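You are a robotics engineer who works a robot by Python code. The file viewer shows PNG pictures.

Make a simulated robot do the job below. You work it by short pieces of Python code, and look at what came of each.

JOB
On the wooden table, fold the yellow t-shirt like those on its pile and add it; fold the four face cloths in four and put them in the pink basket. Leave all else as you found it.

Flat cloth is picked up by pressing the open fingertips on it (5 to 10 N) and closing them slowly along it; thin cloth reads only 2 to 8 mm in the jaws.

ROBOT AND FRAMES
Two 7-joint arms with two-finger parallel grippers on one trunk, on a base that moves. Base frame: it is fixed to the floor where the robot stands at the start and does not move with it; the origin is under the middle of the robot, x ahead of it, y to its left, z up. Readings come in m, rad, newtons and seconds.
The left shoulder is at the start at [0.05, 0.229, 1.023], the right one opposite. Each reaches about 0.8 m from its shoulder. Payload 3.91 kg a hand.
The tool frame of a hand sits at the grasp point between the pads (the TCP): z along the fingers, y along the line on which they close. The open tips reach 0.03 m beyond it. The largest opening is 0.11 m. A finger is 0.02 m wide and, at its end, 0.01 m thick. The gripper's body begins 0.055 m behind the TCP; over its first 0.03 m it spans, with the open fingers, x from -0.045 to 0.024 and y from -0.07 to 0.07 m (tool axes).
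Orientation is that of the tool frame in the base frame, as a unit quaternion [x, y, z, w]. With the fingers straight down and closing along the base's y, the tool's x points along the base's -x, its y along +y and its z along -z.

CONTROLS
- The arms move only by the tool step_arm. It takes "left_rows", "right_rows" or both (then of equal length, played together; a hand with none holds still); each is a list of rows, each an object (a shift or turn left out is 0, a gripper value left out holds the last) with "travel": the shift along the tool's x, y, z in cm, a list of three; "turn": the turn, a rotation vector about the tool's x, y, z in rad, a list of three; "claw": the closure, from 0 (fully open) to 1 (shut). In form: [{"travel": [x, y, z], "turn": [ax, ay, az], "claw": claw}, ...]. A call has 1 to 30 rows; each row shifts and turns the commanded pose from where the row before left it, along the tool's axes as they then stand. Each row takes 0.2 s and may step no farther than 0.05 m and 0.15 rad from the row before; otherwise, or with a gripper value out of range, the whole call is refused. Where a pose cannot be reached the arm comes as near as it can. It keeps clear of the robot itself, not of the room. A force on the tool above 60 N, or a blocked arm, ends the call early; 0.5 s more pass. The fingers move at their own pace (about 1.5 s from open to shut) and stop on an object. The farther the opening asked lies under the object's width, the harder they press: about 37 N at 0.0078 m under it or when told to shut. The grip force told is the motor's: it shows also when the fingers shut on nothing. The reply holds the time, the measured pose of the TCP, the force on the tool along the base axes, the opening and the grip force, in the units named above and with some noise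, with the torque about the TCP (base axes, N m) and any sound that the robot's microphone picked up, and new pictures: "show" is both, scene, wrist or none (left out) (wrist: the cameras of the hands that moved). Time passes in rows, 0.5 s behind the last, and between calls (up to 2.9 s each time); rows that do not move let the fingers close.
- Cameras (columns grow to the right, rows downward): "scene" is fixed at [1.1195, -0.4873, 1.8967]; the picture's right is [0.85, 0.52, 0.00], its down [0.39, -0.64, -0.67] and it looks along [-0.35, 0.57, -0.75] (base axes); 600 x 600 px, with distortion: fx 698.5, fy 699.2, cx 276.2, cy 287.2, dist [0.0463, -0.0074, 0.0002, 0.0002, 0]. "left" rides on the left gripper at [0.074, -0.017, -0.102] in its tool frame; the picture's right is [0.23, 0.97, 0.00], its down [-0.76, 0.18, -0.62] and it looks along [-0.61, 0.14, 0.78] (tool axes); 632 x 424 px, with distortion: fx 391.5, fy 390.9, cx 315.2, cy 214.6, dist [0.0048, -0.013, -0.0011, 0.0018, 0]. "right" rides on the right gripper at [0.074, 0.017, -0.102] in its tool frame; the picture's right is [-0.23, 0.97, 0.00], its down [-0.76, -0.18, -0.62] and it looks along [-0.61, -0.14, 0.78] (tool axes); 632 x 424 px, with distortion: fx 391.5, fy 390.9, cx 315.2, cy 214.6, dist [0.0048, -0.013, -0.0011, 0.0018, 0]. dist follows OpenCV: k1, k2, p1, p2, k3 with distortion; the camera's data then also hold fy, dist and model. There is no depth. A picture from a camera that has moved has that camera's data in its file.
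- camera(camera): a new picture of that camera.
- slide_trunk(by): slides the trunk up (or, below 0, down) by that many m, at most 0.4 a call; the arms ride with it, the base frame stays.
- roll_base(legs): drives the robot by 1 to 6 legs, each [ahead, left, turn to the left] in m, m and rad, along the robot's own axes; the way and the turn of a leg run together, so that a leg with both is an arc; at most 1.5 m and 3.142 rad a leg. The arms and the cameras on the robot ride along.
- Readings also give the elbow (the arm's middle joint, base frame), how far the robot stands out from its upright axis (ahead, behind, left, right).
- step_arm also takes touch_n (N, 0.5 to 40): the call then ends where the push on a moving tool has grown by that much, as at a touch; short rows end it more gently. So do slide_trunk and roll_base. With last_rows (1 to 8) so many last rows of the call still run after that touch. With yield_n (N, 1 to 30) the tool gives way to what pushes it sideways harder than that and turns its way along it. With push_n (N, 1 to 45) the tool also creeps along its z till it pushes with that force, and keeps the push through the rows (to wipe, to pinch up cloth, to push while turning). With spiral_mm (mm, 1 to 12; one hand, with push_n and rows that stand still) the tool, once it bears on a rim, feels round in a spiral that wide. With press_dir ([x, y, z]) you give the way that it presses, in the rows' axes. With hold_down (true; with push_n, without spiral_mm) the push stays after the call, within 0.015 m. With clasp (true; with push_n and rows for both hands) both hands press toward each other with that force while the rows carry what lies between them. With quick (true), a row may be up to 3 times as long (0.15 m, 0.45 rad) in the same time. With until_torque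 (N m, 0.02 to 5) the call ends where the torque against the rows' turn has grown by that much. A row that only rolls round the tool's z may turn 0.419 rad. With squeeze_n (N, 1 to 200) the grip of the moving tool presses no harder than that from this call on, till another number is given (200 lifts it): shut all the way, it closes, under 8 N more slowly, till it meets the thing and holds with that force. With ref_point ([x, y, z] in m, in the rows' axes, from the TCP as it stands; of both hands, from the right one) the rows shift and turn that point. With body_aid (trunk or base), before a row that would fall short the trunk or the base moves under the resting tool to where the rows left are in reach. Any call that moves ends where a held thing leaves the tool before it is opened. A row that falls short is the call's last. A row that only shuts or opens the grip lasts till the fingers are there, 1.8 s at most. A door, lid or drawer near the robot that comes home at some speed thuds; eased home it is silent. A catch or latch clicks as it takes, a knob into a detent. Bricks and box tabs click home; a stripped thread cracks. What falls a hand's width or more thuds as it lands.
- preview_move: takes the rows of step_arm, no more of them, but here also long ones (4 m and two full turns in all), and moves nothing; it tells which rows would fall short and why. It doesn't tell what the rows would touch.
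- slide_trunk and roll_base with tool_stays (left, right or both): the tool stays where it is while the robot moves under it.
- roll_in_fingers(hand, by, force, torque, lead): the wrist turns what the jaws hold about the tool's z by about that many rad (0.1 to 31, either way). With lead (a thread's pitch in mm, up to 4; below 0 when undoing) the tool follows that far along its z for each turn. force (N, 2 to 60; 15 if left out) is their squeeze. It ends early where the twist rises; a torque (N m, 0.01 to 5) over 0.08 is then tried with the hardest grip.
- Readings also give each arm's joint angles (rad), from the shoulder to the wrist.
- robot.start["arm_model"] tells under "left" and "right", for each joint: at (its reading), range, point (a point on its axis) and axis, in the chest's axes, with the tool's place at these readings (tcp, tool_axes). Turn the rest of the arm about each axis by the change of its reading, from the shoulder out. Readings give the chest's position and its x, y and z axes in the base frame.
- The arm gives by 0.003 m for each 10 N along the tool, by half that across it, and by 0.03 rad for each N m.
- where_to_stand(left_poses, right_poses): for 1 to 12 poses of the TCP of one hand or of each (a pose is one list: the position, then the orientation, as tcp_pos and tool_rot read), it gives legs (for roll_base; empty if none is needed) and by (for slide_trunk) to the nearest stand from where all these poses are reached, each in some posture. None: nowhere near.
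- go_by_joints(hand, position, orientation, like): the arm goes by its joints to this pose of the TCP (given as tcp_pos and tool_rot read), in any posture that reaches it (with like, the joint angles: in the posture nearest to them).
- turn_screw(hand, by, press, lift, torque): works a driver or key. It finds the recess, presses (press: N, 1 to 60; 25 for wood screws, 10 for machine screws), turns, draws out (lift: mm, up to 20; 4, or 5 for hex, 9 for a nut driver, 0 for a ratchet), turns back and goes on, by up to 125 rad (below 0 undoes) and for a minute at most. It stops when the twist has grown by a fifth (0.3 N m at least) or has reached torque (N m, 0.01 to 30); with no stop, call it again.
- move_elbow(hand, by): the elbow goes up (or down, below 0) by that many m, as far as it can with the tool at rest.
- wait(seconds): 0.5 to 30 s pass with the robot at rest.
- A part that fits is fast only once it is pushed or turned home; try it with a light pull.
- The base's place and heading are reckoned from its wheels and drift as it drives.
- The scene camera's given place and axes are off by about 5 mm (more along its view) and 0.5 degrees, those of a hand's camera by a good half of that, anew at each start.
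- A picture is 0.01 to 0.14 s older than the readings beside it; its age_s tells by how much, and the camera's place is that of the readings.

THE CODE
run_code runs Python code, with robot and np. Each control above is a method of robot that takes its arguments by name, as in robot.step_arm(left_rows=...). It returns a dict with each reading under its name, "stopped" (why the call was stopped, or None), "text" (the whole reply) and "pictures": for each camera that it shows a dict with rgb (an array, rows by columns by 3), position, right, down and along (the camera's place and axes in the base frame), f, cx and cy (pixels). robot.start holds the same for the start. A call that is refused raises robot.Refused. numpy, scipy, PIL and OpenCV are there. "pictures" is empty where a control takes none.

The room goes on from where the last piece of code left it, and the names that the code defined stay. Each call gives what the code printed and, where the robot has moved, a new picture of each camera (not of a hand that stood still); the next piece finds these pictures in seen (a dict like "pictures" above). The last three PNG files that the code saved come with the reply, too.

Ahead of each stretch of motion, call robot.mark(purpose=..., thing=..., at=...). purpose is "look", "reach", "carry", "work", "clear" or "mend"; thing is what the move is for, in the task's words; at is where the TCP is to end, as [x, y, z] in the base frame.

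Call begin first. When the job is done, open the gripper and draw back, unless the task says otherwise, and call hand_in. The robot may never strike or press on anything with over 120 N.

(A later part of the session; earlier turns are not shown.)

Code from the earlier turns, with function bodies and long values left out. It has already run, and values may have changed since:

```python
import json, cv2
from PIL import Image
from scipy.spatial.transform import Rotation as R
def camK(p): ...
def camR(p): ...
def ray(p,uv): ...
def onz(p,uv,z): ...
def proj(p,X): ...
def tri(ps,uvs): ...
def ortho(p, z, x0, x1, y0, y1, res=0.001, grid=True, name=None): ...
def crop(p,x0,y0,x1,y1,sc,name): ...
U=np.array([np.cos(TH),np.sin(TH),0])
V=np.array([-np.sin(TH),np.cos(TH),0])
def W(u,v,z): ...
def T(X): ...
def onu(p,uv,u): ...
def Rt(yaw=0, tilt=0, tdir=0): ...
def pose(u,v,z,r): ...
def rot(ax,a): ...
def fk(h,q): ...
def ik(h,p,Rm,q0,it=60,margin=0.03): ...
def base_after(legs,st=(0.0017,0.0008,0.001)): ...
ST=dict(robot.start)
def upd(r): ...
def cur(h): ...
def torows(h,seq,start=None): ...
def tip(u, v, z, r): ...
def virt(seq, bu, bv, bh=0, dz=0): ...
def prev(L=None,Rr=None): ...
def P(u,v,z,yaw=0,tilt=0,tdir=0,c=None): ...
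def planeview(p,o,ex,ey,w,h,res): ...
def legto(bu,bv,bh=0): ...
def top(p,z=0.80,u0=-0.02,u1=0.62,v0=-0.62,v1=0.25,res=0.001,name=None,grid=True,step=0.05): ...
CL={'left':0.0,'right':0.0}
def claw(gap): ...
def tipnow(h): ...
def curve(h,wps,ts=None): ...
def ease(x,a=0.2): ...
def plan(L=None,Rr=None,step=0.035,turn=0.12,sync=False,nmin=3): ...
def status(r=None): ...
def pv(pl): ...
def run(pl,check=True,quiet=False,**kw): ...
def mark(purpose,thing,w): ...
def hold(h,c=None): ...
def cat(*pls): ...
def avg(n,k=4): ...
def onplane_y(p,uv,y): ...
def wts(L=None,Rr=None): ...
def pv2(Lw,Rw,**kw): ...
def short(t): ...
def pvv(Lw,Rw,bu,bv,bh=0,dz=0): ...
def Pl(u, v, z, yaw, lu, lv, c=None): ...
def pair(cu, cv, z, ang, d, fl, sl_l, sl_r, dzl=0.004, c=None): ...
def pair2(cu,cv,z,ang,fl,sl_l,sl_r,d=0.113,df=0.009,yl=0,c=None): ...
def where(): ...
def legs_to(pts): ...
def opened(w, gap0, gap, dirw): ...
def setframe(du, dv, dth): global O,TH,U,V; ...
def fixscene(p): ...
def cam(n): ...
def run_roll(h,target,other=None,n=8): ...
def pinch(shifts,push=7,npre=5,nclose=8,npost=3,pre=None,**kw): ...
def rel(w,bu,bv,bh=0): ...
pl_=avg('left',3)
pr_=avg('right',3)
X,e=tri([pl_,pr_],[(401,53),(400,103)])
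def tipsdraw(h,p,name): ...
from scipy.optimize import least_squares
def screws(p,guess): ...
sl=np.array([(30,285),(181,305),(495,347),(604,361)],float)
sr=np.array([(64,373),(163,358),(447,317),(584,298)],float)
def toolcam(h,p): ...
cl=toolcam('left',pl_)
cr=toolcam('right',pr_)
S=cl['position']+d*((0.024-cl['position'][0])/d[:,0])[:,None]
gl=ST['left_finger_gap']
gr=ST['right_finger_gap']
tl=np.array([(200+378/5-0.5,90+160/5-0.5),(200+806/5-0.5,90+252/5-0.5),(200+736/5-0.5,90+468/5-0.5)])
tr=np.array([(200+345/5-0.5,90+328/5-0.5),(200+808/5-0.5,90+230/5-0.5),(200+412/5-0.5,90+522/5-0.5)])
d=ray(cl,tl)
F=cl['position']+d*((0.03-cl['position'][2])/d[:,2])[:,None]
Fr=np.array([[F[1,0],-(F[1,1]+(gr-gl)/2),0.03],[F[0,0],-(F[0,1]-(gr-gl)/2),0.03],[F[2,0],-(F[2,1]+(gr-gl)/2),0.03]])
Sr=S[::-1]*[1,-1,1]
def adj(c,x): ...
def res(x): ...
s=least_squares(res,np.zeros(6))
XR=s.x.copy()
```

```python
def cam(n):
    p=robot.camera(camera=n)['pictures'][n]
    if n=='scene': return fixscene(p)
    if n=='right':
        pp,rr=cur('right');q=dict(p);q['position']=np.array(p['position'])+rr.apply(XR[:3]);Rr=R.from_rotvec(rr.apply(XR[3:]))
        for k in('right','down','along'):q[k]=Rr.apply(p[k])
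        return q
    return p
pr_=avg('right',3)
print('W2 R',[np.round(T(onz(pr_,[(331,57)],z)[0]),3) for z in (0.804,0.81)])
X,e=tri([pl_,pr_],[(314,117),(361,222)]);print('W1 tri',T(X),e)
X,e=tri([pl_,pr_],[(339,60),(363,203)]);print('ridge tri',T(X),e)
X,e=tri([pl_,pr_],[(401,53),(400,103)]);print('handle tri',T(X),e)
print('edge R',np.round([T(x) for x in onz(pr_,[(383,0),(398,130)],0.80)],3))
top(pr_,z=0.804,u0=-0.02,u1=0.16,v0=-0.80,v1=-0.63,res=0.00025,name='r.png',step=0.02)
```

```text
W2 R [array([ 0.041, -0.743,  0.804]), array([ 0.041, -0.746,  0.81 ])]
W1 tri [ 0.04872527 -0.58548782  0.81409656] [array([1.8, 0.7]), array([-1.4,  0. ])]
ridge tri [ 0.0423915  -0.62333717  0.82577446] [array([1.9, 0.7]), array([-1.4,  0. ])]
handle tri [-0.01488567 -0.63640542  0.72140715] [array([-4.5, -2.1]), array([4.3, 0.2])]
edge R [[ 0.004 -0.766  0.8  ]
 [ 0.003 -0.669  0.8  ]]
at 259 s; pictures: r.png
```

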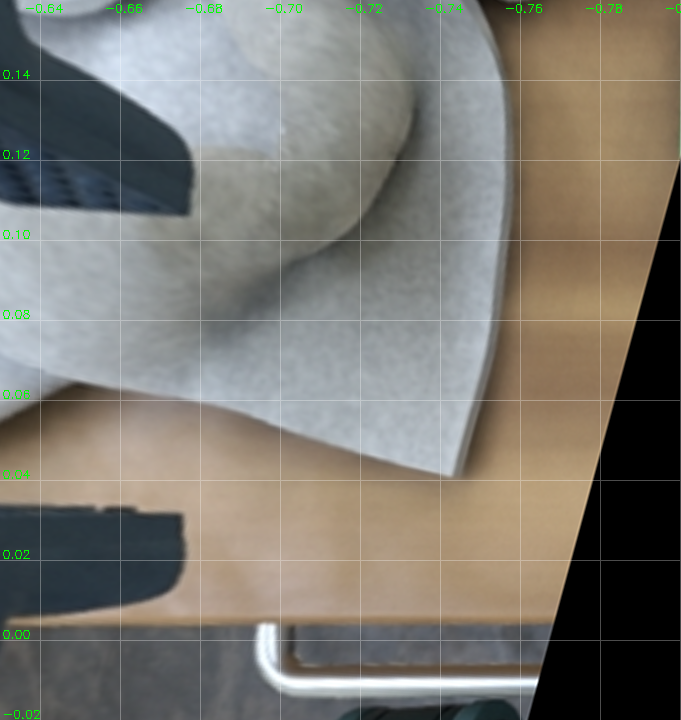

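```python
Lg=P(0.066,-0.606,0.819,78,12,-102,claw(0.029));Rg=P(0.069,-0.731,0.814,-283,6,77,claw(0.032))
Lw=[P(0.065,-0.598,0.865,79,12,-102,claw(0.029)),Lg];Rw=[P(0.067,-0.737,0.862,-282,7,77,claw(0.032)),Rg]
mark('reach','white face cloth',Lg)
r=run(plan(Lw,Rw,step=0.025,sync=True))
Image.fromarray(cam('left')['rgb']).save('l0.png');Image.fromarray(cam('right')['rgb']).save('r0.png')
```

```text
left tip [ 0.0657 -0.6054  0.819 ] F [-0.1, 0.0, 0.5] gap 0.0304 grip 0.2 q [1.59, 0.67, -1.55, 2.04, -1.46, 1.4, -0.41] elb [-0.   -0.27  1.03]
right tip [ 0.0688 -0.7306  0.8139] F [0.2, 0.0, 0.3] gap 0.0317 grip 0.1 q [2.32, 0.26, -2.36, 2.01, -0.97, 0.77, 3.0] elb [-0.03 -0.97  1.22]
t 260.6 stopped: None
  > left joints allow a turn about the tool's z of: [2.443, -3.491]
  > right joints allow a turn about the tool's z of: [0.175, -6.109]
  > stops so far: 1
at 261 s; pictures: scene, right, left, l0.png, r0.png
```

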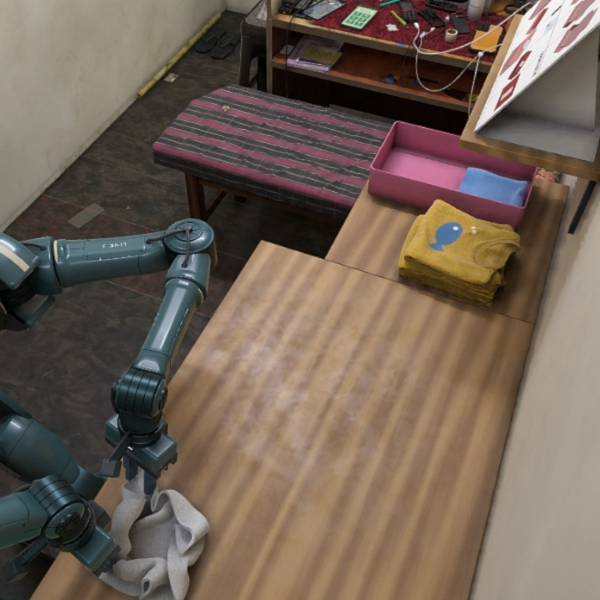

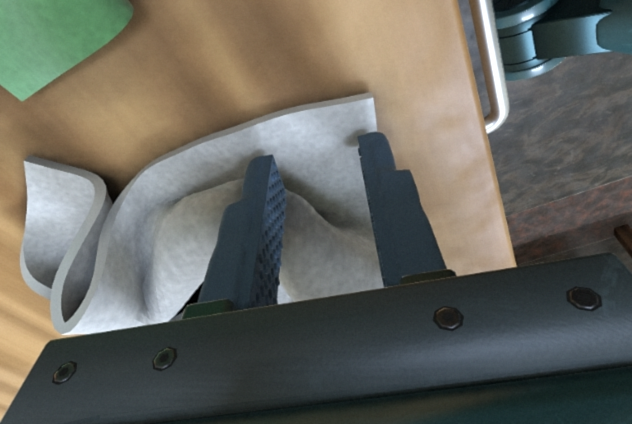

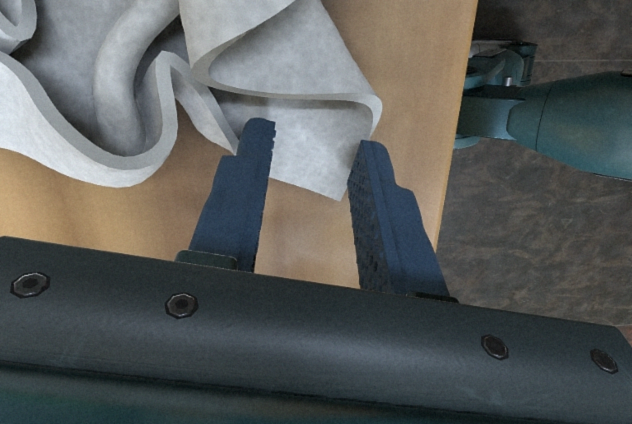

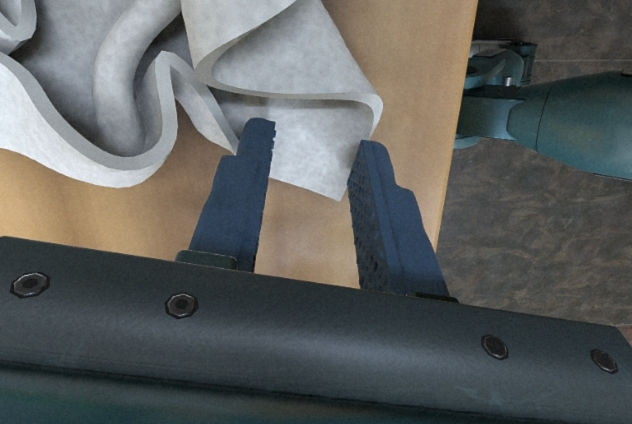

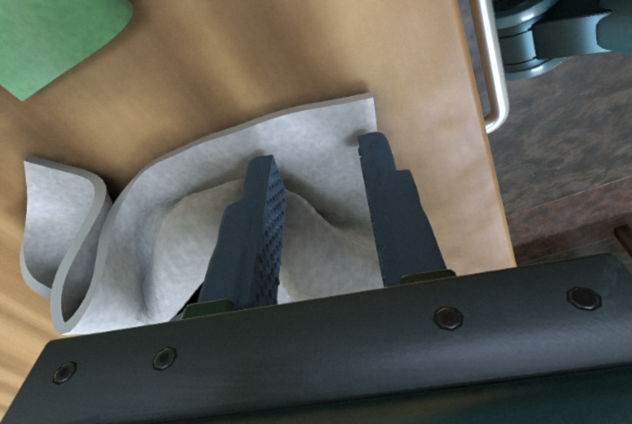

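```python
def foot(h,p,z,name,half=0.06,res=0.0002):
    t=tipnow(h);u0,u1,v0,v1=t[0]-half,t[0]+half,t[1]-half,t[1]+half
    im=top(p,z=z,u0=u0,u1=u1,v0=v0,v1=v1,res=res,step=0.02).copy()
    pp,rr=cur(h);g=ST[h+'_finger_gap']+0.002;zz=rr.apply([0,0,1])
    for s in(-1,1):
        pts=[pp+rr.apply([x,s*(g/2+y),0.03]) for x,y in[(0.01,0),(0.01,0.009),(-0.01,0.009),(-0.01,0)]]
        pts=[T(X+zz*(z-X[2])/zz[2]) for X in pts]
        cv2.polylines(im,[np.array([[(v1-X[1])/res,(u1-X[0])/res] for X in pts]).astype(np.int32)],True,(255,0,0),1)
    Image.fromarray(im).save(name)
pl_=avg('left',2);pr_=avg('right',2)
foot('left',pl_,0.810,'l.png');foot('right',pr_,0.806,'r.png')
```

```text
at 261 s; pictures: l.png, r.png
```

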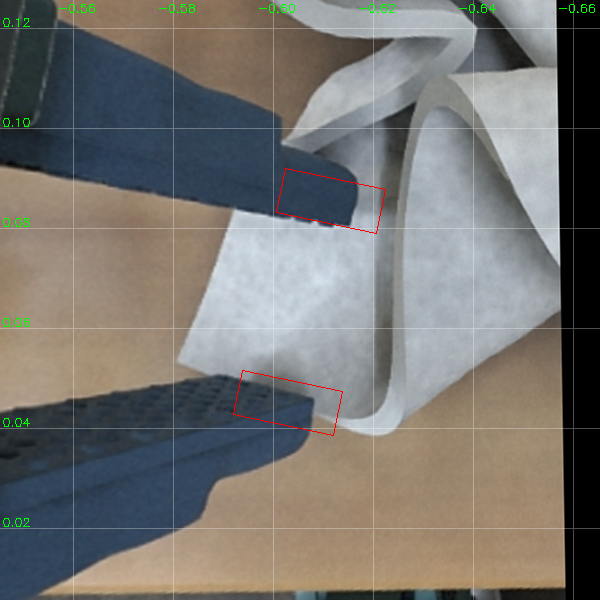

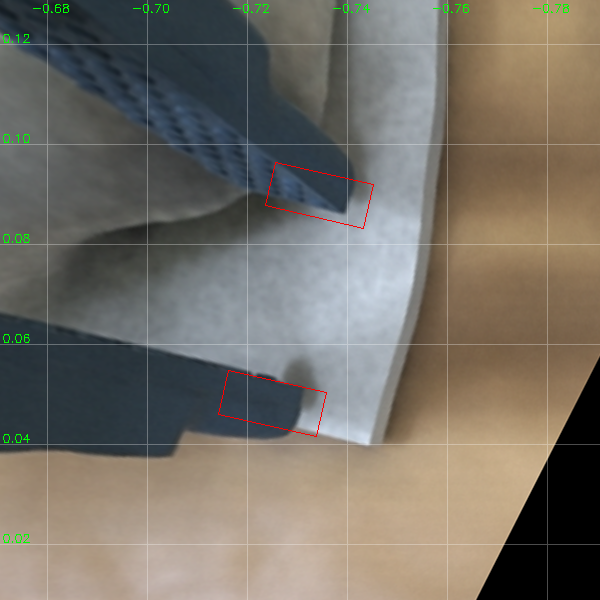

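```python
r=pinch({'left':(0,0),'right':(0,0)},push=7,npre=5,nclose=7,npost=2,pre={'left':(0.004,0.002),'right':(0.0,-0.003)})
Image.fromarray(cam('left')['rgb']).save('l0.png');Image.fromarray(cam('right')['rgb']).save('r0.png')
```

```text
left tip [ 0.0692 -0.6067  0.8099] F [-0.2, 0.7, 6.8] gap 0.0 grip 28.8 q [1.57, 0.66, -1.56, 2.02, -1.48, 1.38, -0.42] elb [-0.   -0.27  1.02]
right tip [ 0.0697 -0.7317  0.8031] F [1.3, -0.2, 7.0] gap 0.0056 grip 8.0 q [2.3, 0.24, -2.38, 2.01, -0.99, 0.74, 3.02] elb [-0.03 -0.97  1.21]
t 268.6 stopped: None
  > left joints allow a turn about the tool's z of: [2.443, -3.491]
  > right joints allow a turn about the tool's z of: [0.175, -6.109]
  > stops so far: 1
at 269 s; pictures: scene, right, left, l0.png, r0.png
```

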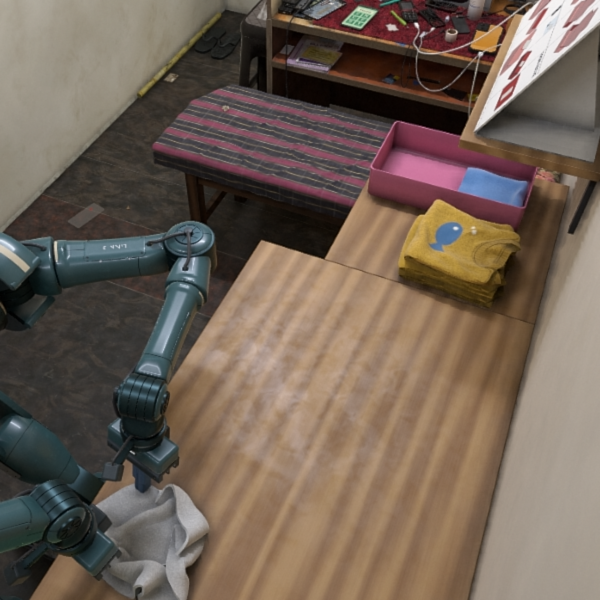

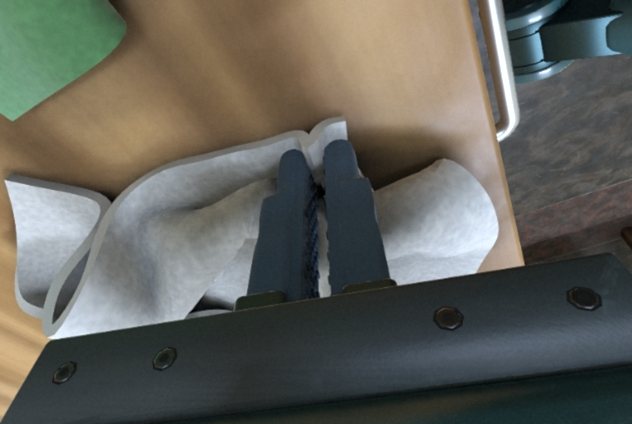

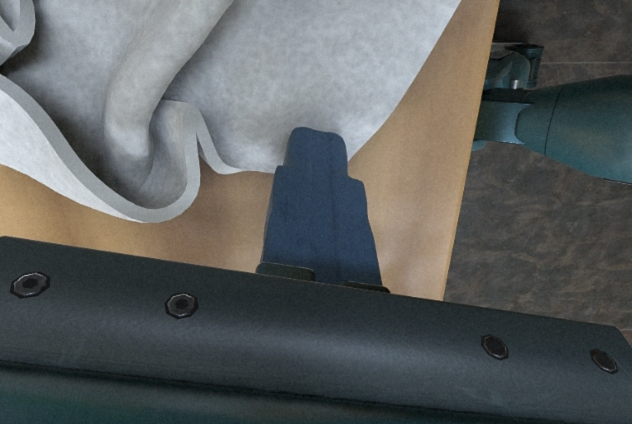

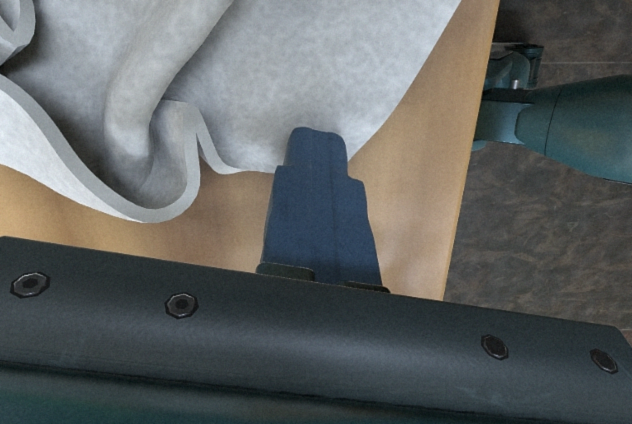

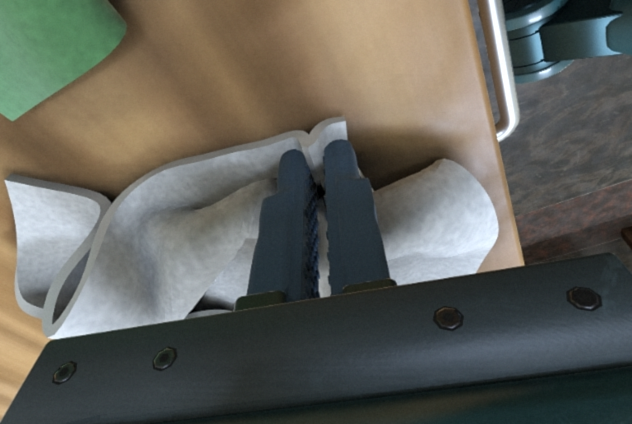

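```python
pl_=avg('left',2);pr_=avg('right',2);ps=avg('scene',6)
foot('left',pl_,0.810,'l.png',half=0.08,res=0.00025)
crop(pr_,220,90,520,300,4,'r.png')
crop(ps,60,450,230,600,6,'c.png')
print(r['text'][-1500:])
```

```text
time_s: 268.6
left_tcp_pos: [0.6721, -0.1357, 0.8392]
left_tool_rot: [-0.689, 0.717, -0.075, -0.074]
left_wrist_force: [-0.2, 0.7, 6.8]
left_mean force: [-0.07, 0.32, 6.44]
left_torque: [0.05, -0.01, -0.02]
left_finger_gap: 0.0
left_grasp_force: 28.8
left_joint angles: [1.573, 0.665, -1.562, 2.025, -1.484, 1.384, -0.419]
left_elbow: [0.5461, 0.176, 1.0218]
right_tcp_pos: [0.6934, -0.2683, 0.8329]
right_tool_rot: [-0.685, 0.727, 0.035, 0.04]
right_wrist_force: [1.3, -0.2, 7.0]
right_mean force: [1.24, -0.2, 5.99]
right_torque: [0.02, -0.06, 0.0]
right_finger_gap: 0.0056
right_grasp_force: 8.0
right_joint angles: [2.3, 0.243, -2.384, 2.012, -0.991, 0.737, 3.025]
right_elbow: [0.6371, -0.5129, 1.213]
left joints allow a turn about the tool's z of: [2.443, -3.491]
right joints allow a turn about the tool's z of: [0.175, -6.109]
trunk travel left (down, up): [-0.242, 0.261]
robot x, y, heading: [0.3102, -0.2698, 0.161]
stands out: [0.44, 0.3, 0.46, 0.36]
chest position: [0.3073, -0.272, 1.0214]
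chest axes: [[0.9872, 0.1592, 0.0008], [-0.1592, 0.9872, 0.0], [-0.0008, -0.0001, 1.0]]
stops so far: 1
at 269 s; pictures: l.png, r.png, c.png
```

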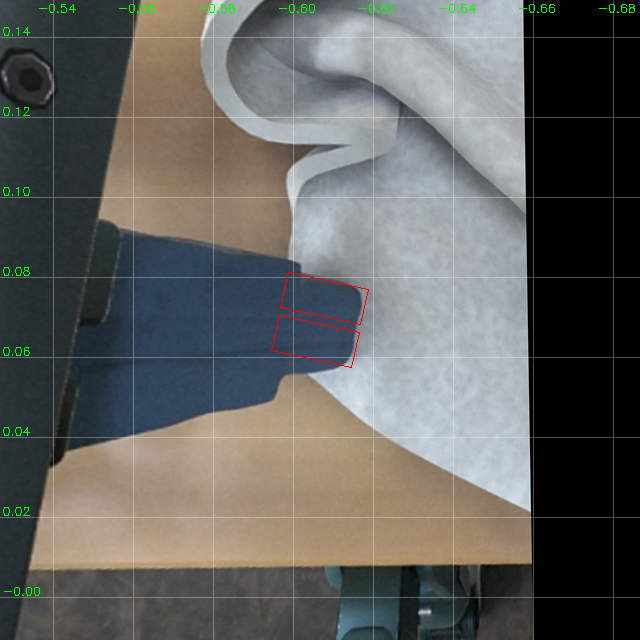

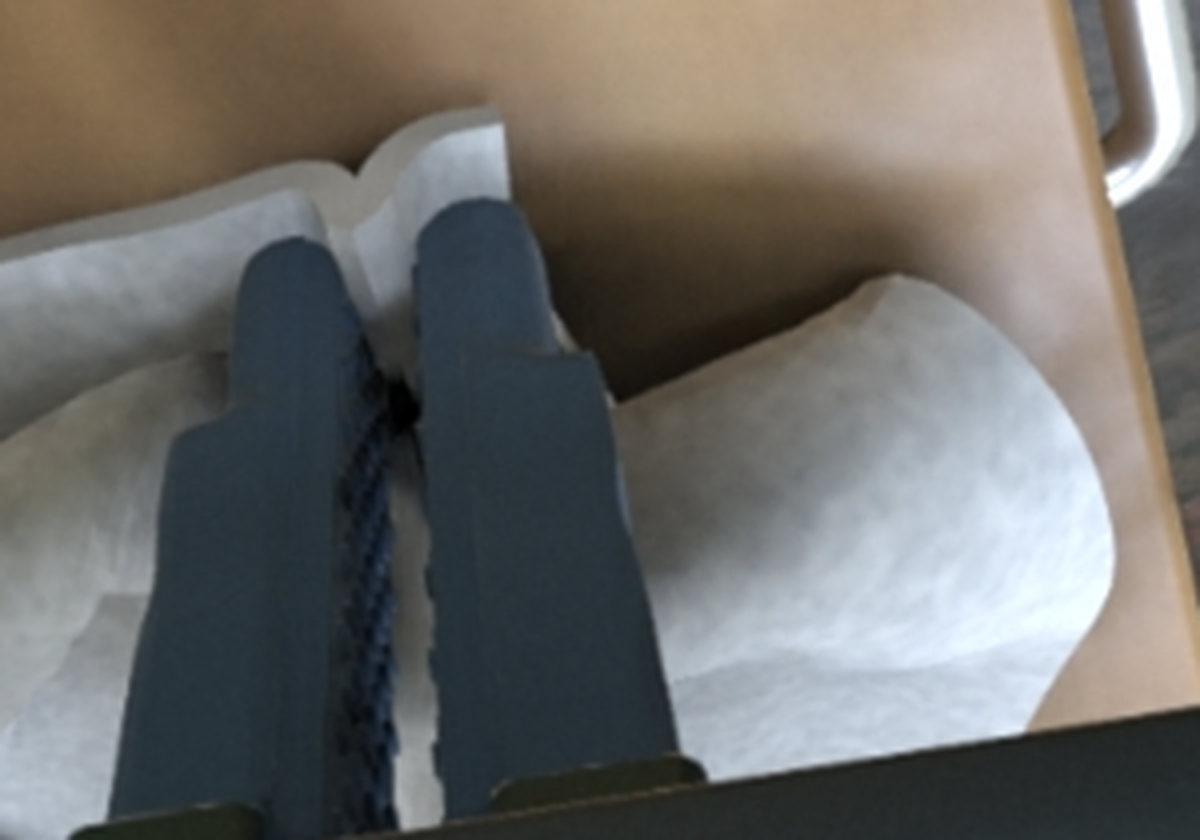

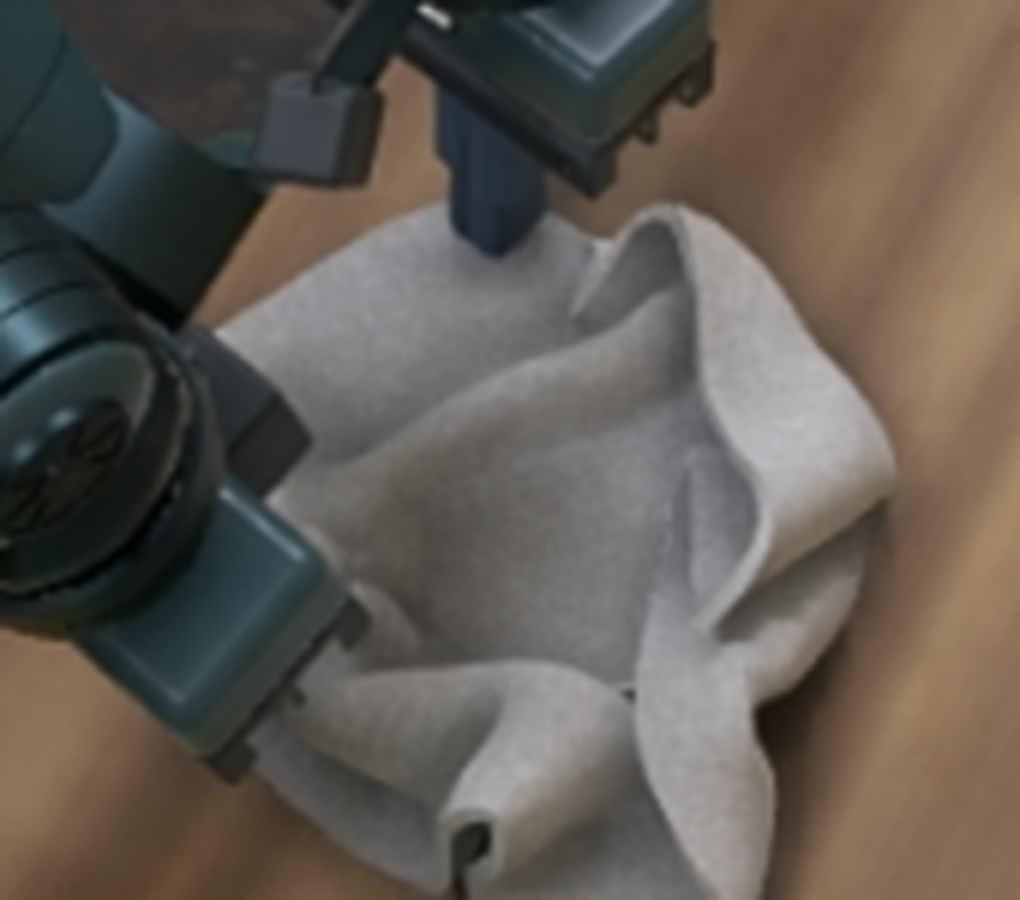

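```python
def pinch(shifts,push=7,npre=4,nclose=4,npost=2,pre=None,**kw):
    rows={}
    for h,sh in shifts.items():
        p,r=cur(h);d=r.inv().apply(U*sh[0]+V*sh[1])*100/(nclose+1);c0=CL[h];c1=claw(0.014)
        rw=[{'travel':[0,0,0]} for _ in range(npre)]
        if pre and h in pre: rw[0]['travel']=(r.inv().apply(U*pre[h][0]+V*pre[h][1])*100).tolist()
        rw+=[{'travel':d.tolist(),'claw':float(c0+(c1-c0)*(i+1)/nclose)} for i in range(nclose)]
        rw+=[{'travel':d.tolist(),'claw':1.0}]+[{'travel':[0,0,0]} for _ in range(npost)]
        rows[h+'_rows']=rw
    r=upd(robot.step_arm(push_n=push,**rows,**kw))
    for h in shifts:CL[h]=1.0
    status(r);return r
Lg=P(0.071,-0.612,0.828,80,10,-100,claw(0.036))
mark('mend','white face cloth',Lg)
pl=plan([P(0.069,-0.607,0.822,78,12,-102,1.0),Lg],None,step=0.012)
c=cur('right');pl['right']=[(c[0],c[1],1.0)]*len(pl['left'])
pl['left']+= [Lg];pl['right']+=[pl['right'][0]]
r=run(pl)
pl_=avg('left',2);foot('left',pl_,0.810,'l.png',half=0.08,res=0.00025)
```

```text
left tip [ 0.0712 -0.6117  0.8251] F [-0.4, -0.2, 0.3] gap 0.0362 grip 0.0 q [1.61, 0.63, -1.55, 2.0, -1.46, 1.43, -0.36] elb [ 0.01 -0.28  1.03]
right tip [ 0.0698 -0.7319  0.8029] F [0.8, 0.0, 8.8] gap 0.0056 grip 7.9 q [2.31, 0.23, -2.4, 2.01, -0.97, 0.72, 3.01] elb [-0.03 -0.96  1.22]
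t 269.5 stopped: None
  > left joints allow a turn about the tool's z of: [2.618, -3.316]
  > right joints allow a turn about the tool's z of: [0.175, -6.109]
  > stops so far: 1
at 270 s; pictures: scene, left, l.png
```

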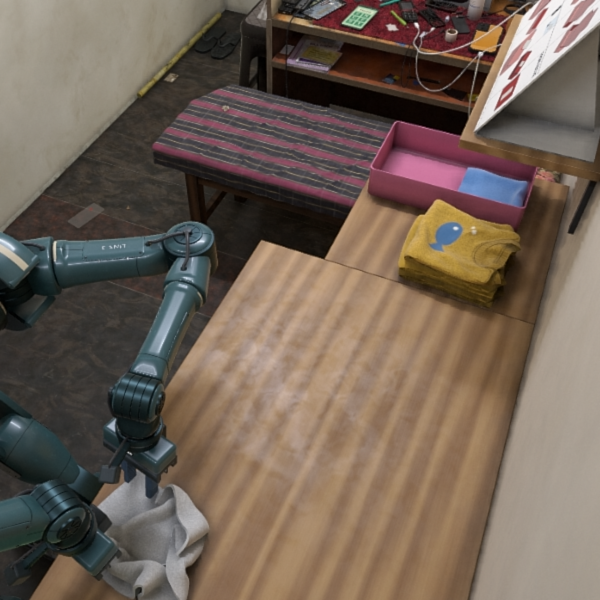

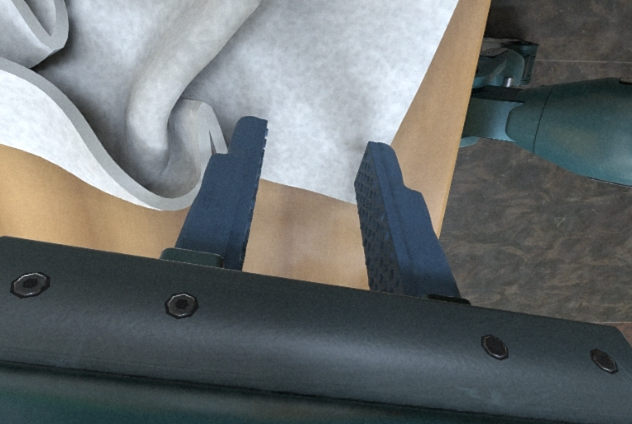

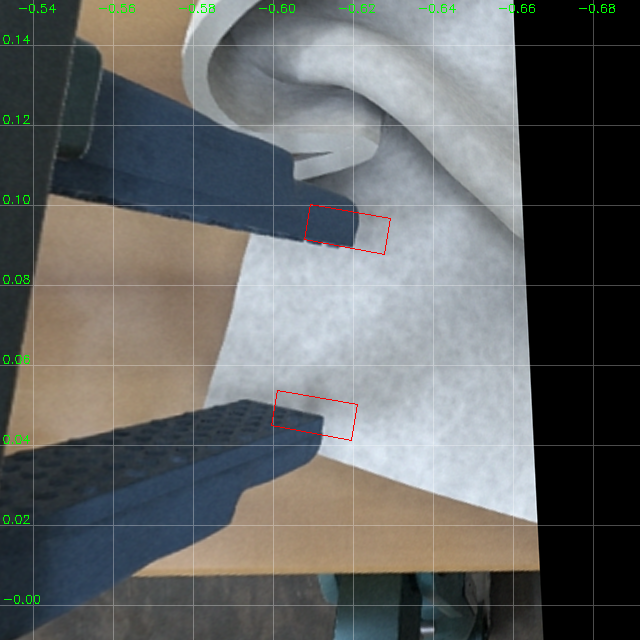

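```python
p,rr=cur('left');c0=CL['left'];c1=claw(0.014)
pre=(rr.inv().apply(V*0.004+np.array([0,0,-0.008]))*100).tolist()
rowsL=[{'travel':pre}]+[{'travel':[0,0,0]} for _ in range(3)]+[{'travel':[0,0,0],'claw':float(c0+(c1-c0)*(i+1)/4)} for i in range(4)]+[{'travel':[0,0,0],'claw':1.0}]+[{'travel':[0,0,0]} for _ in range(3)]
rowsR=[{'travel':[0,0,0],'claw':1.0} for _ in rowsL]
r=upd(robot.step_arm(left_rows=rowsL,right_rows=rowsR,push_n=7,squeeze_n=30));CL['left']=1.0;status(r)
```

```text
left tip [ 0.0712 -0.6099  0.8099] F [-0.8, 0.3, 6.9] gap 0.004 grip 37.2 q [1.58, 0.63, -1.57, 2.01, -1.5, 1.41, -0.36] elb [ 0.01 -0.28  1.03]
right tip [ 0.0698 -0.7318  0.803 ] F [1.6, -0.2, 7.2] gap 0.0043 grip 33.0 q [2.31, 0.23, -2.4, 2.02, -0.98, 0.71, 3.02] elb [-0.03 -0.96  1.22]
t 273.3 stopped: None
  > left joints allow a turn about the tool's z of: [2.618, -3.316]
  > right joints allow a turn about the tool's z of: [0.175, -6.109]
  > stops so far: 1
at 273 s; pictures: scene, left
```

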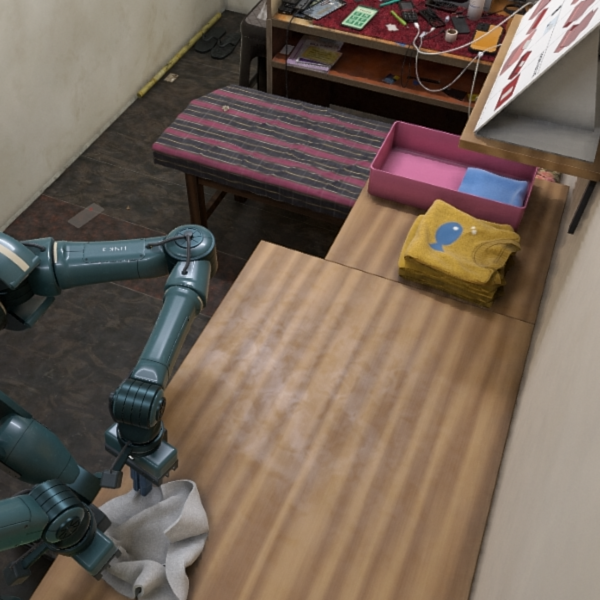

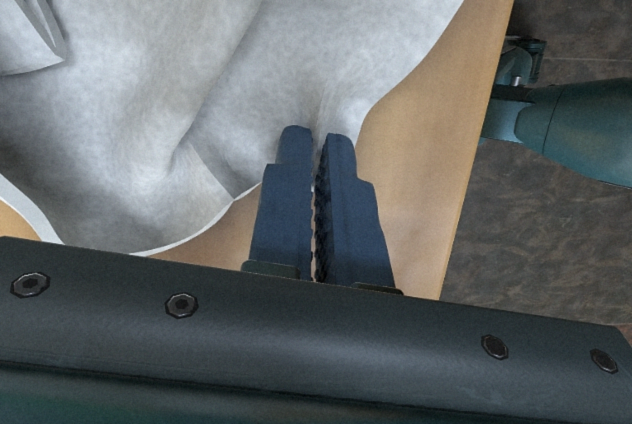

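```python
Lw=[Pl(0.072,-0.585,0.87,84,0,-10),Pl(0.07,-0.525,0.98,90,8,-8),Pl(0.05,-0.495,1.10,90,18,-8)]
Rw=[Pl(0.072,-0.732,0.865,-277,0,7),Pl(0.07,-0.728,0.976,-270,8,8),Pl(0.05,-0.72,1.096,-270,18,8)]
mark('work','white face cloth',Lw[-1])
r=run(plan(Lw,Rw,step=0.028,sync=True))
ps=avg('scene',2);crop(ps,0,300,260,600,4,'c.png')
```

```text
left tip [ 0.051  -0.4941  1.0964] F [-0.3, -0.2, -0.2] gap 0.004 grip 36.8 q [2.2, 0.89, -1.29, 1.96, -1.1, 1.84, -0.34] elb [-0.09 -0.22  1.15]
right tip [ 0.0531 -0.721   1.0935] F [0.3, -0.3, 0.1] gap 0.0038 grip 31.9 q [2.78, 0.43, -2.01, 1.82, -0.73, 1.3, 2.71] elb [-0.15 -1.02  1.29]
t 277.6 stopped: None
  > left joints allow a turn about the tool's z of: [2.618, -3.491]
  > right joints allow a turn about the tool's z of: [0.349, -6.109]
  > stops so far: 1
at 278 s; pictures: scene, right, left, c.png
```

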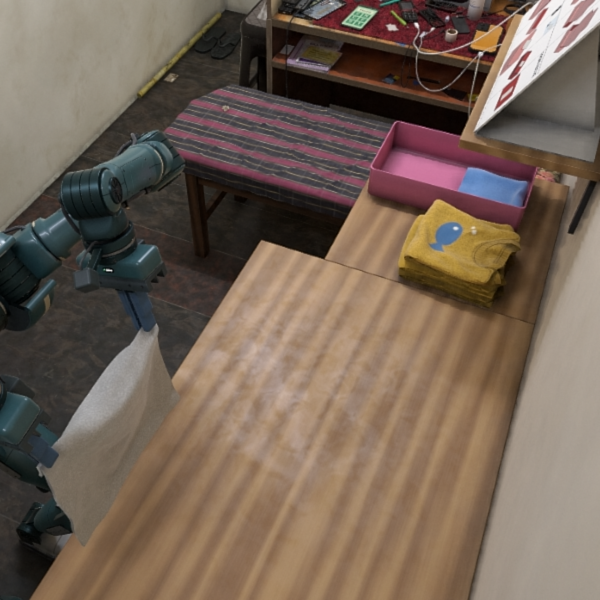

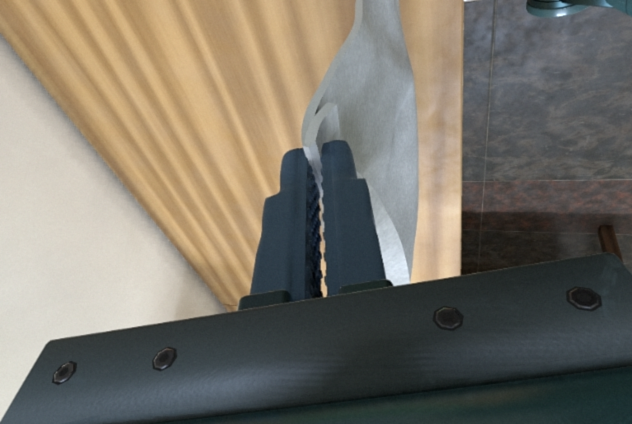

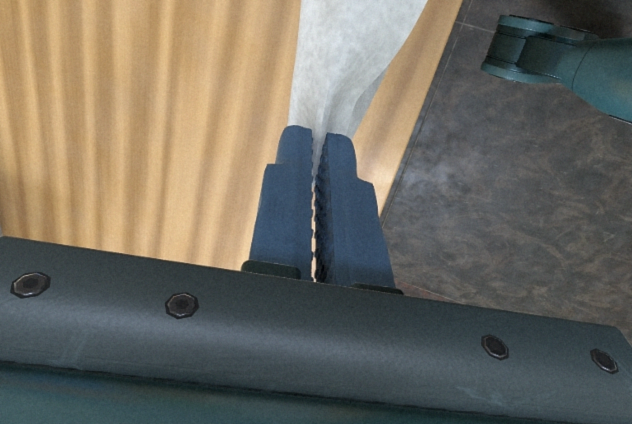

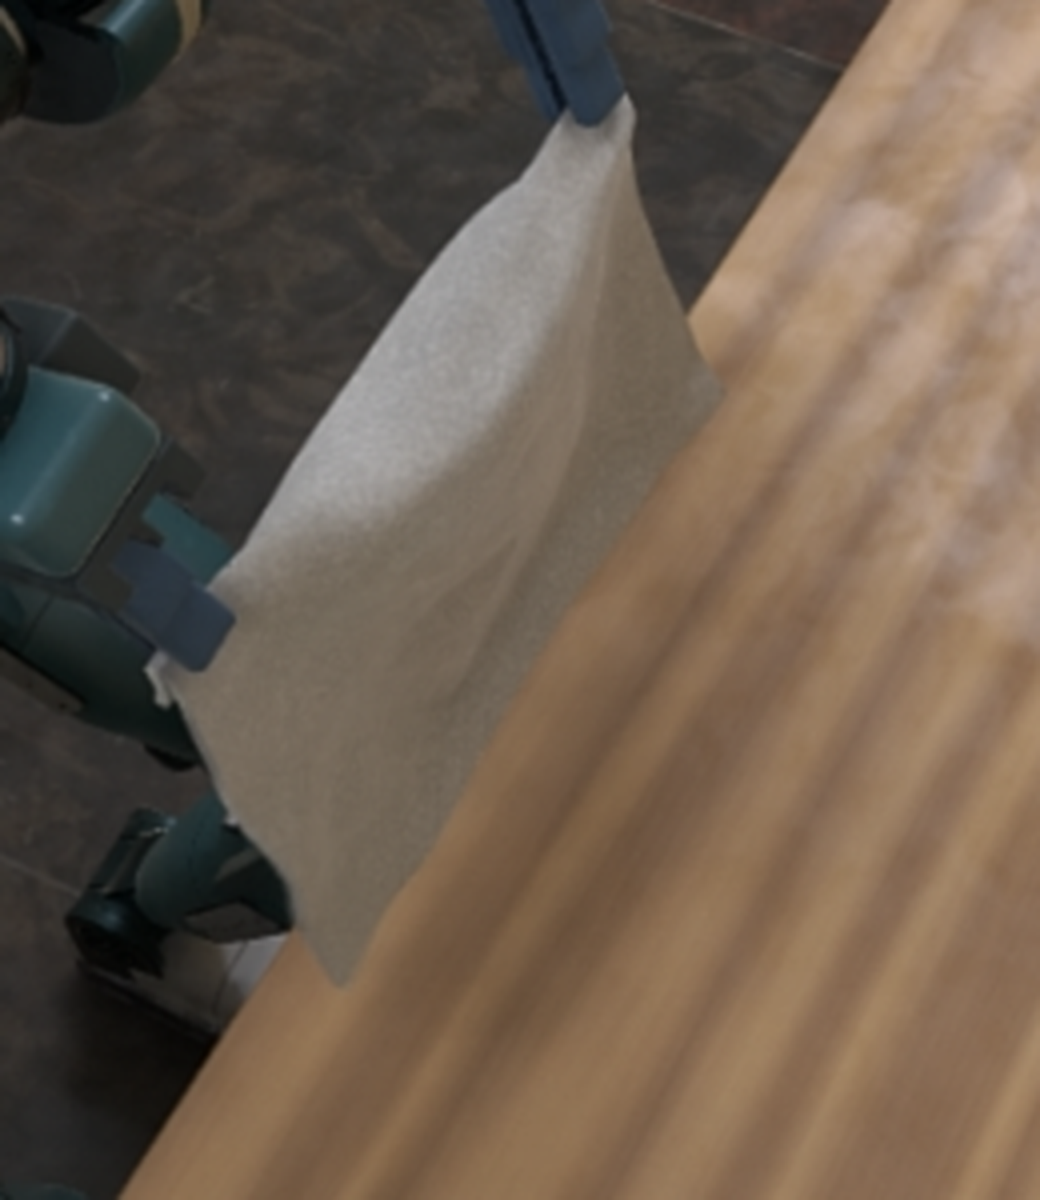

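```python
mark('carry','white face cloth',Pl(0.25,-0.18,0.92,90,8,-6))
r=upd(robot.roll_base(legs=legs_to([(-0.31,-0.30,0)])));print(where(),r['stopped'],tipnow('left'),tipnow('right'))
assert r['stopped'] is None
def both(path,vc,span,yl=90,yr=-270,lo=6):
    L=[Pl(u,vc+span/2,z+0.004,yl,ln,-lo) for u,z,ln in path];Rr=[Pl(u,vc-span/2,z,yr,ln,lo) for u,z,ln in path];return L,Rr
Lw,Rw=both([(-0.03,1.06,18),(-0.04,0.99,12),(0.03,0.945,8),(0.15,0.92,6),(0.255,0.915,10)],-0.29,0.236)
mark('work','white face cloth',Lw[-1])
r=run(plan(Lw,Rw,step=0.028,sync=True))
ps=avg('scene',4);top(ps,z=0.805,u0=-0.03,u1=0.37,v0=-0.55,v1=-0.05,res=0.0005,name='top.png')
```

```text
(array([-0.312, -0.306]), 0.1) None [ 0.04958296 -0.12497247  1.09603337] [ 0.05379674 -0.35169344  1.09295381]
left tip [ 0.2549 -0.1728  0.919 ] F [0.1, -1.7, 0.0] gap 0.004 grip 37.1 q [1.8, 0.53, -1.57, 1.38, -1.46, 1.53, -0.72] elb [0.01 0.06 1.08]
right tip [ 0.2544 -0.4087  0.9152] F [-0.1, 1.2, 0.2] gap 0.0038 grip 31.4 q [2.13, 0.37, -2.11, 1.35, -1.05, 1.21, 2.38] elb [-0.   -0.63  1.17]
t 287.4 stopped: None
  > left joints allow a turn about the tool's z of: [2.269, -3.665]
  > right joints allow a turn about the tool's z of: [0.873, -5.411]
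  > stops so far: 1
at 287 s; pictures: scene, right, left, top.png
```

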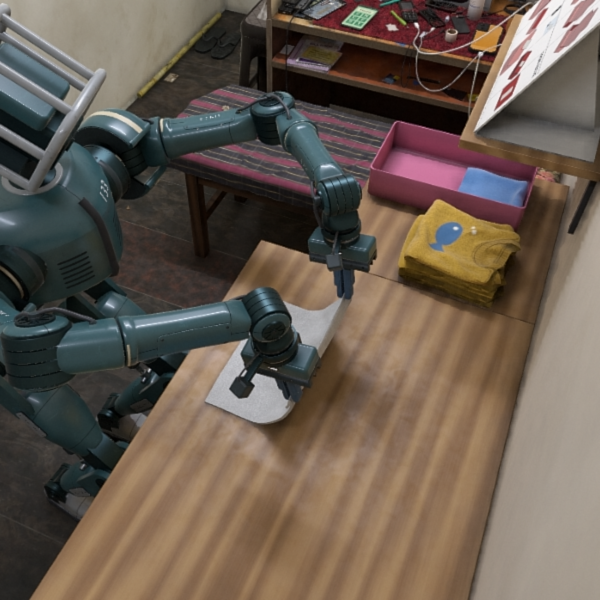

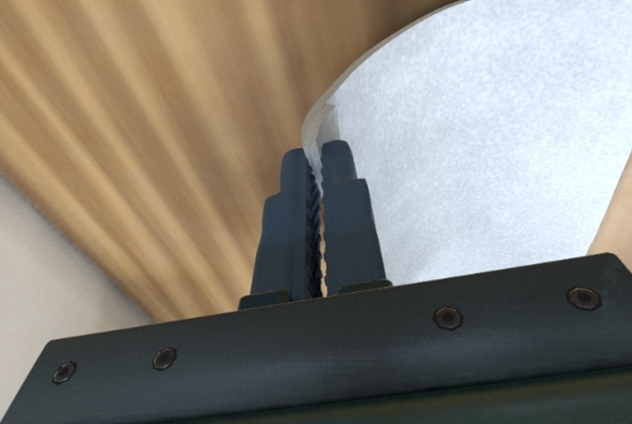

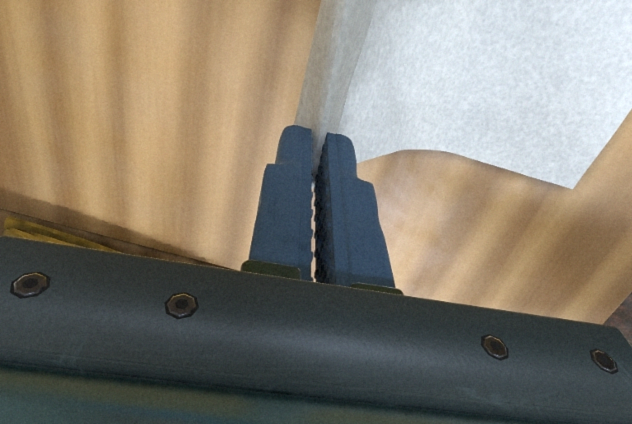

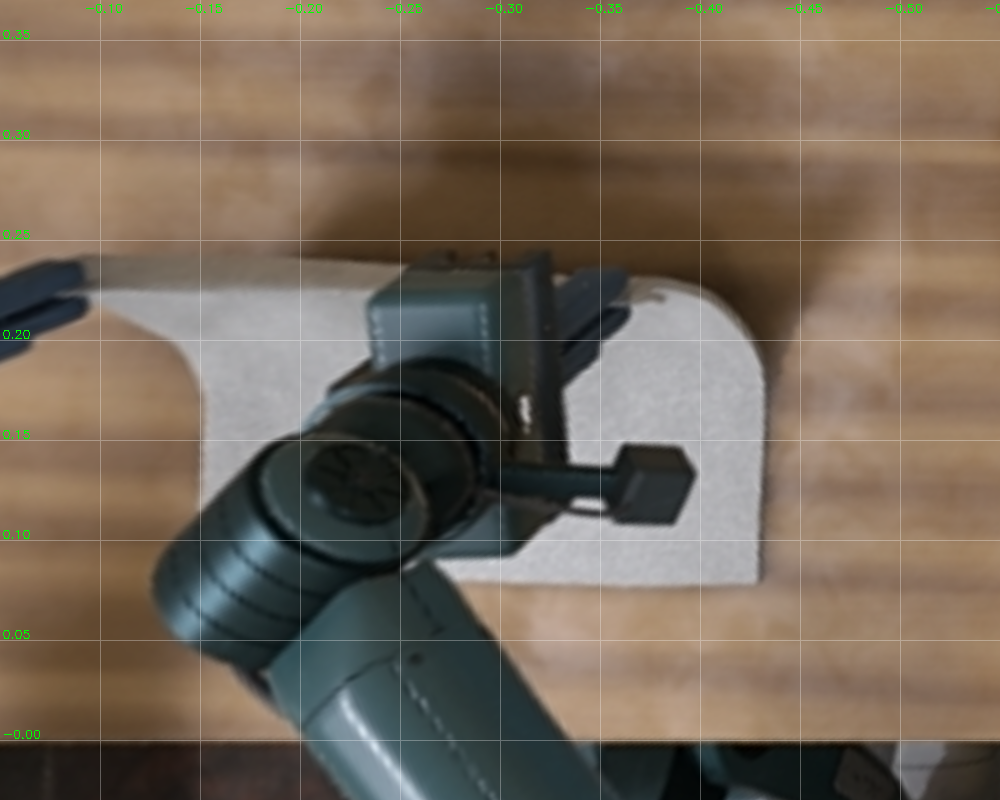

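```python
pl_=avg('left',2);pr_=avg('right',2)
a=np.array([T(x) for x in onz(pl_,[(572,189),(632,110),(450,152)],0.808)]);b=np.array([T(x) for x in onz(pr_,[(588,254),(631,150),(470,0)],0.804)]);print(a.round(3),b.round(3))
ul=a[0,0]+0.040;ur=b[1,0]+0.037;vl=-0.1735;vr=-0.4075
Lw=[Pl(0.225,vl,0.90,90,9,-6),Pl(0.17,vl,0.86,90,8,-6),Pl(ul+0.008,vl,0.826,90,8,-6),Pl(ul,vl,0.817,90,8,-6)]
Rw=[Pl(0.225,vr,0.896,-270,9,6),Pl(0.17,vr,0.856,-270,8,6),Pl(ur+0.008,vr,0.822,-270,8,6),Pl(ur,vr,0.812,-270,8,6)]
print(ul,ur)
mark('work','white face cloth',Lw[-1])
r=run(plan(Lw,Rw,step=0.018,sync=True))
ps=avg('scene',4);top(ps,z=0.805,u0=-0.03,u1=0.37,v0=-0.55,v1=-0.05,res=0.0005,name='top.png')
```

```text
[[ 0.091 -0.15   0.808]
 [ 0.087 -0.205  0.808]
 [ 0.175 -0.152  0.808]] [[ 0.084 -0.196  0.804]
 [ 0.082 -0.307  0.804]
 [ 0.185 -0.42   0.804]]
0.13112195021097836 0.11944009854002163
left tip [ 0.1303 -0.1741  0.8182] F [-1.0, -0.5, 3.8] gap 0.0042 grip 37.0 q [1.68, 0.77, -1.66, 1.98, -1.6, 1.38, -0.35] elb [-0.03  0.12  1.05]
right tip [ 0.1195 -0.4074  0.8151] F [0.2, 0.0, 4.9] gap 0.0038 grip 32.4 q [2.17, 0.5, -2.26, 1.98, -1.29, 0.92, 2.84] elb [-0.02 -0.67  1.17]
t 290.5 stopped: None
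  > left joints allow a turn about the tool's z of: [2.618, -3.316]
  > right joints allow a turn about the tool's z of: [0.349, -5.76]
  > stops so far: 1
at 291 s; pictures: scene, right, left, top.png
```

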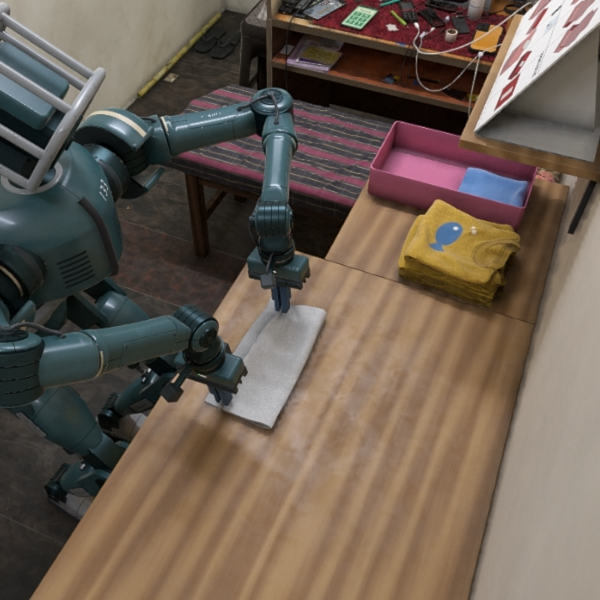

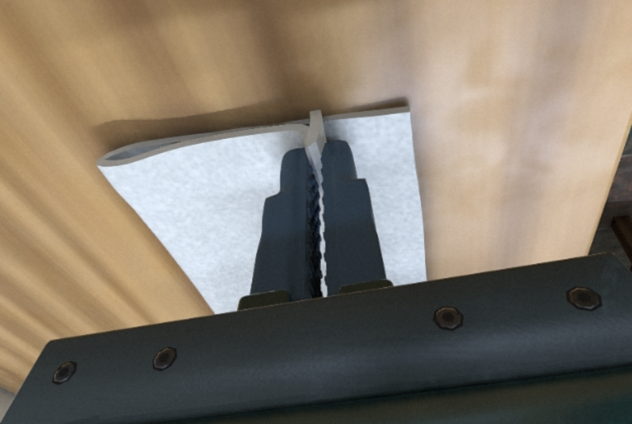

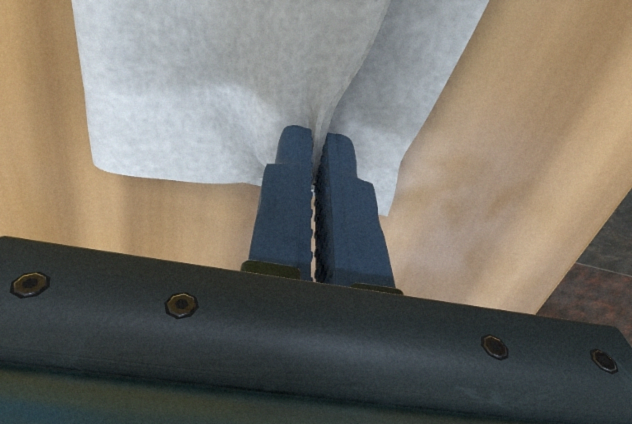

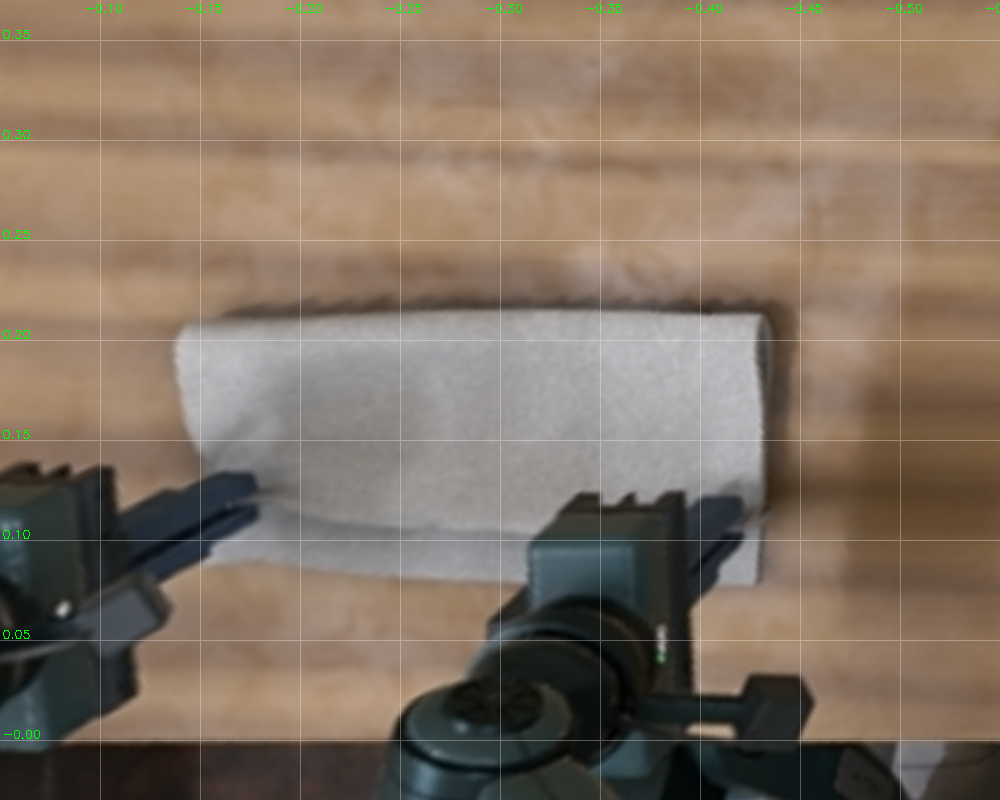

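```python
def hp(ul,ur,z,c=None,ln=8): return Pl(ul,vl,z+0.004,90,ln,-6,c),Pl(ur,vr,z,-270,ln,6,c)
a=hp(ul-0.002,ur-0.002,0.826);b=hp(ul-0.010,ur-0.010,0.829,claw(0.03))
mark('clear','white face cloth',b[0])
run({'left':[a[0],a[0],b[0],b[0],b[0]],'right':[a[1],a[1],b[1],b[1],b[1]]},quiet=True)
Lw=[Pl(ul-0.01,vl,0.86,85,4,-4),Pl(0.135,-0.19,0.90,60,0,0,claw(0.04))]
Rw=[Pl(ur-0.01,vr,0.857,-270,6,6),Pl(0.115,-0.45,0.92,-260,4,4,claw(0.036))]
r=run(plan(Lw,Rw,step=0.025,sync=True))
ps=avg('scene',4);top(ps,z=0.805,u0=-0.03,u1=0.37,v0=-0.55,v1=-0.05,res=0.0005,name='top.png')
```

```text
left tip [ 0.1343 -0.1906  0.9003] F [-0.2, -0.2, 0.1] gap 0.039 grip 0.1 q [1.82, 0.59, -1.58, 1.75, -1.35, 1.67, -0.93] elb [-0.    0.08  1.09]
right tip [ 0.1146 -0.45    0.9201] F [0.3, -0.1, 0.0] gap 0.0338 grip 0.0 q [2.33, 0.64, -2.13, 1.91, -1.04, 1.26, 2.44] elb [-0.07 -0.71  1.19]
t 294.0 stopped: None
  > left joints allow a turn about the tool's z of: [2.094, -4.014]
  > right joints allow a turn about the tool's z of: [0.873, -5.585]
  > stops so far: 1
at 294 s; pictures: scene, right, left, top.png
```

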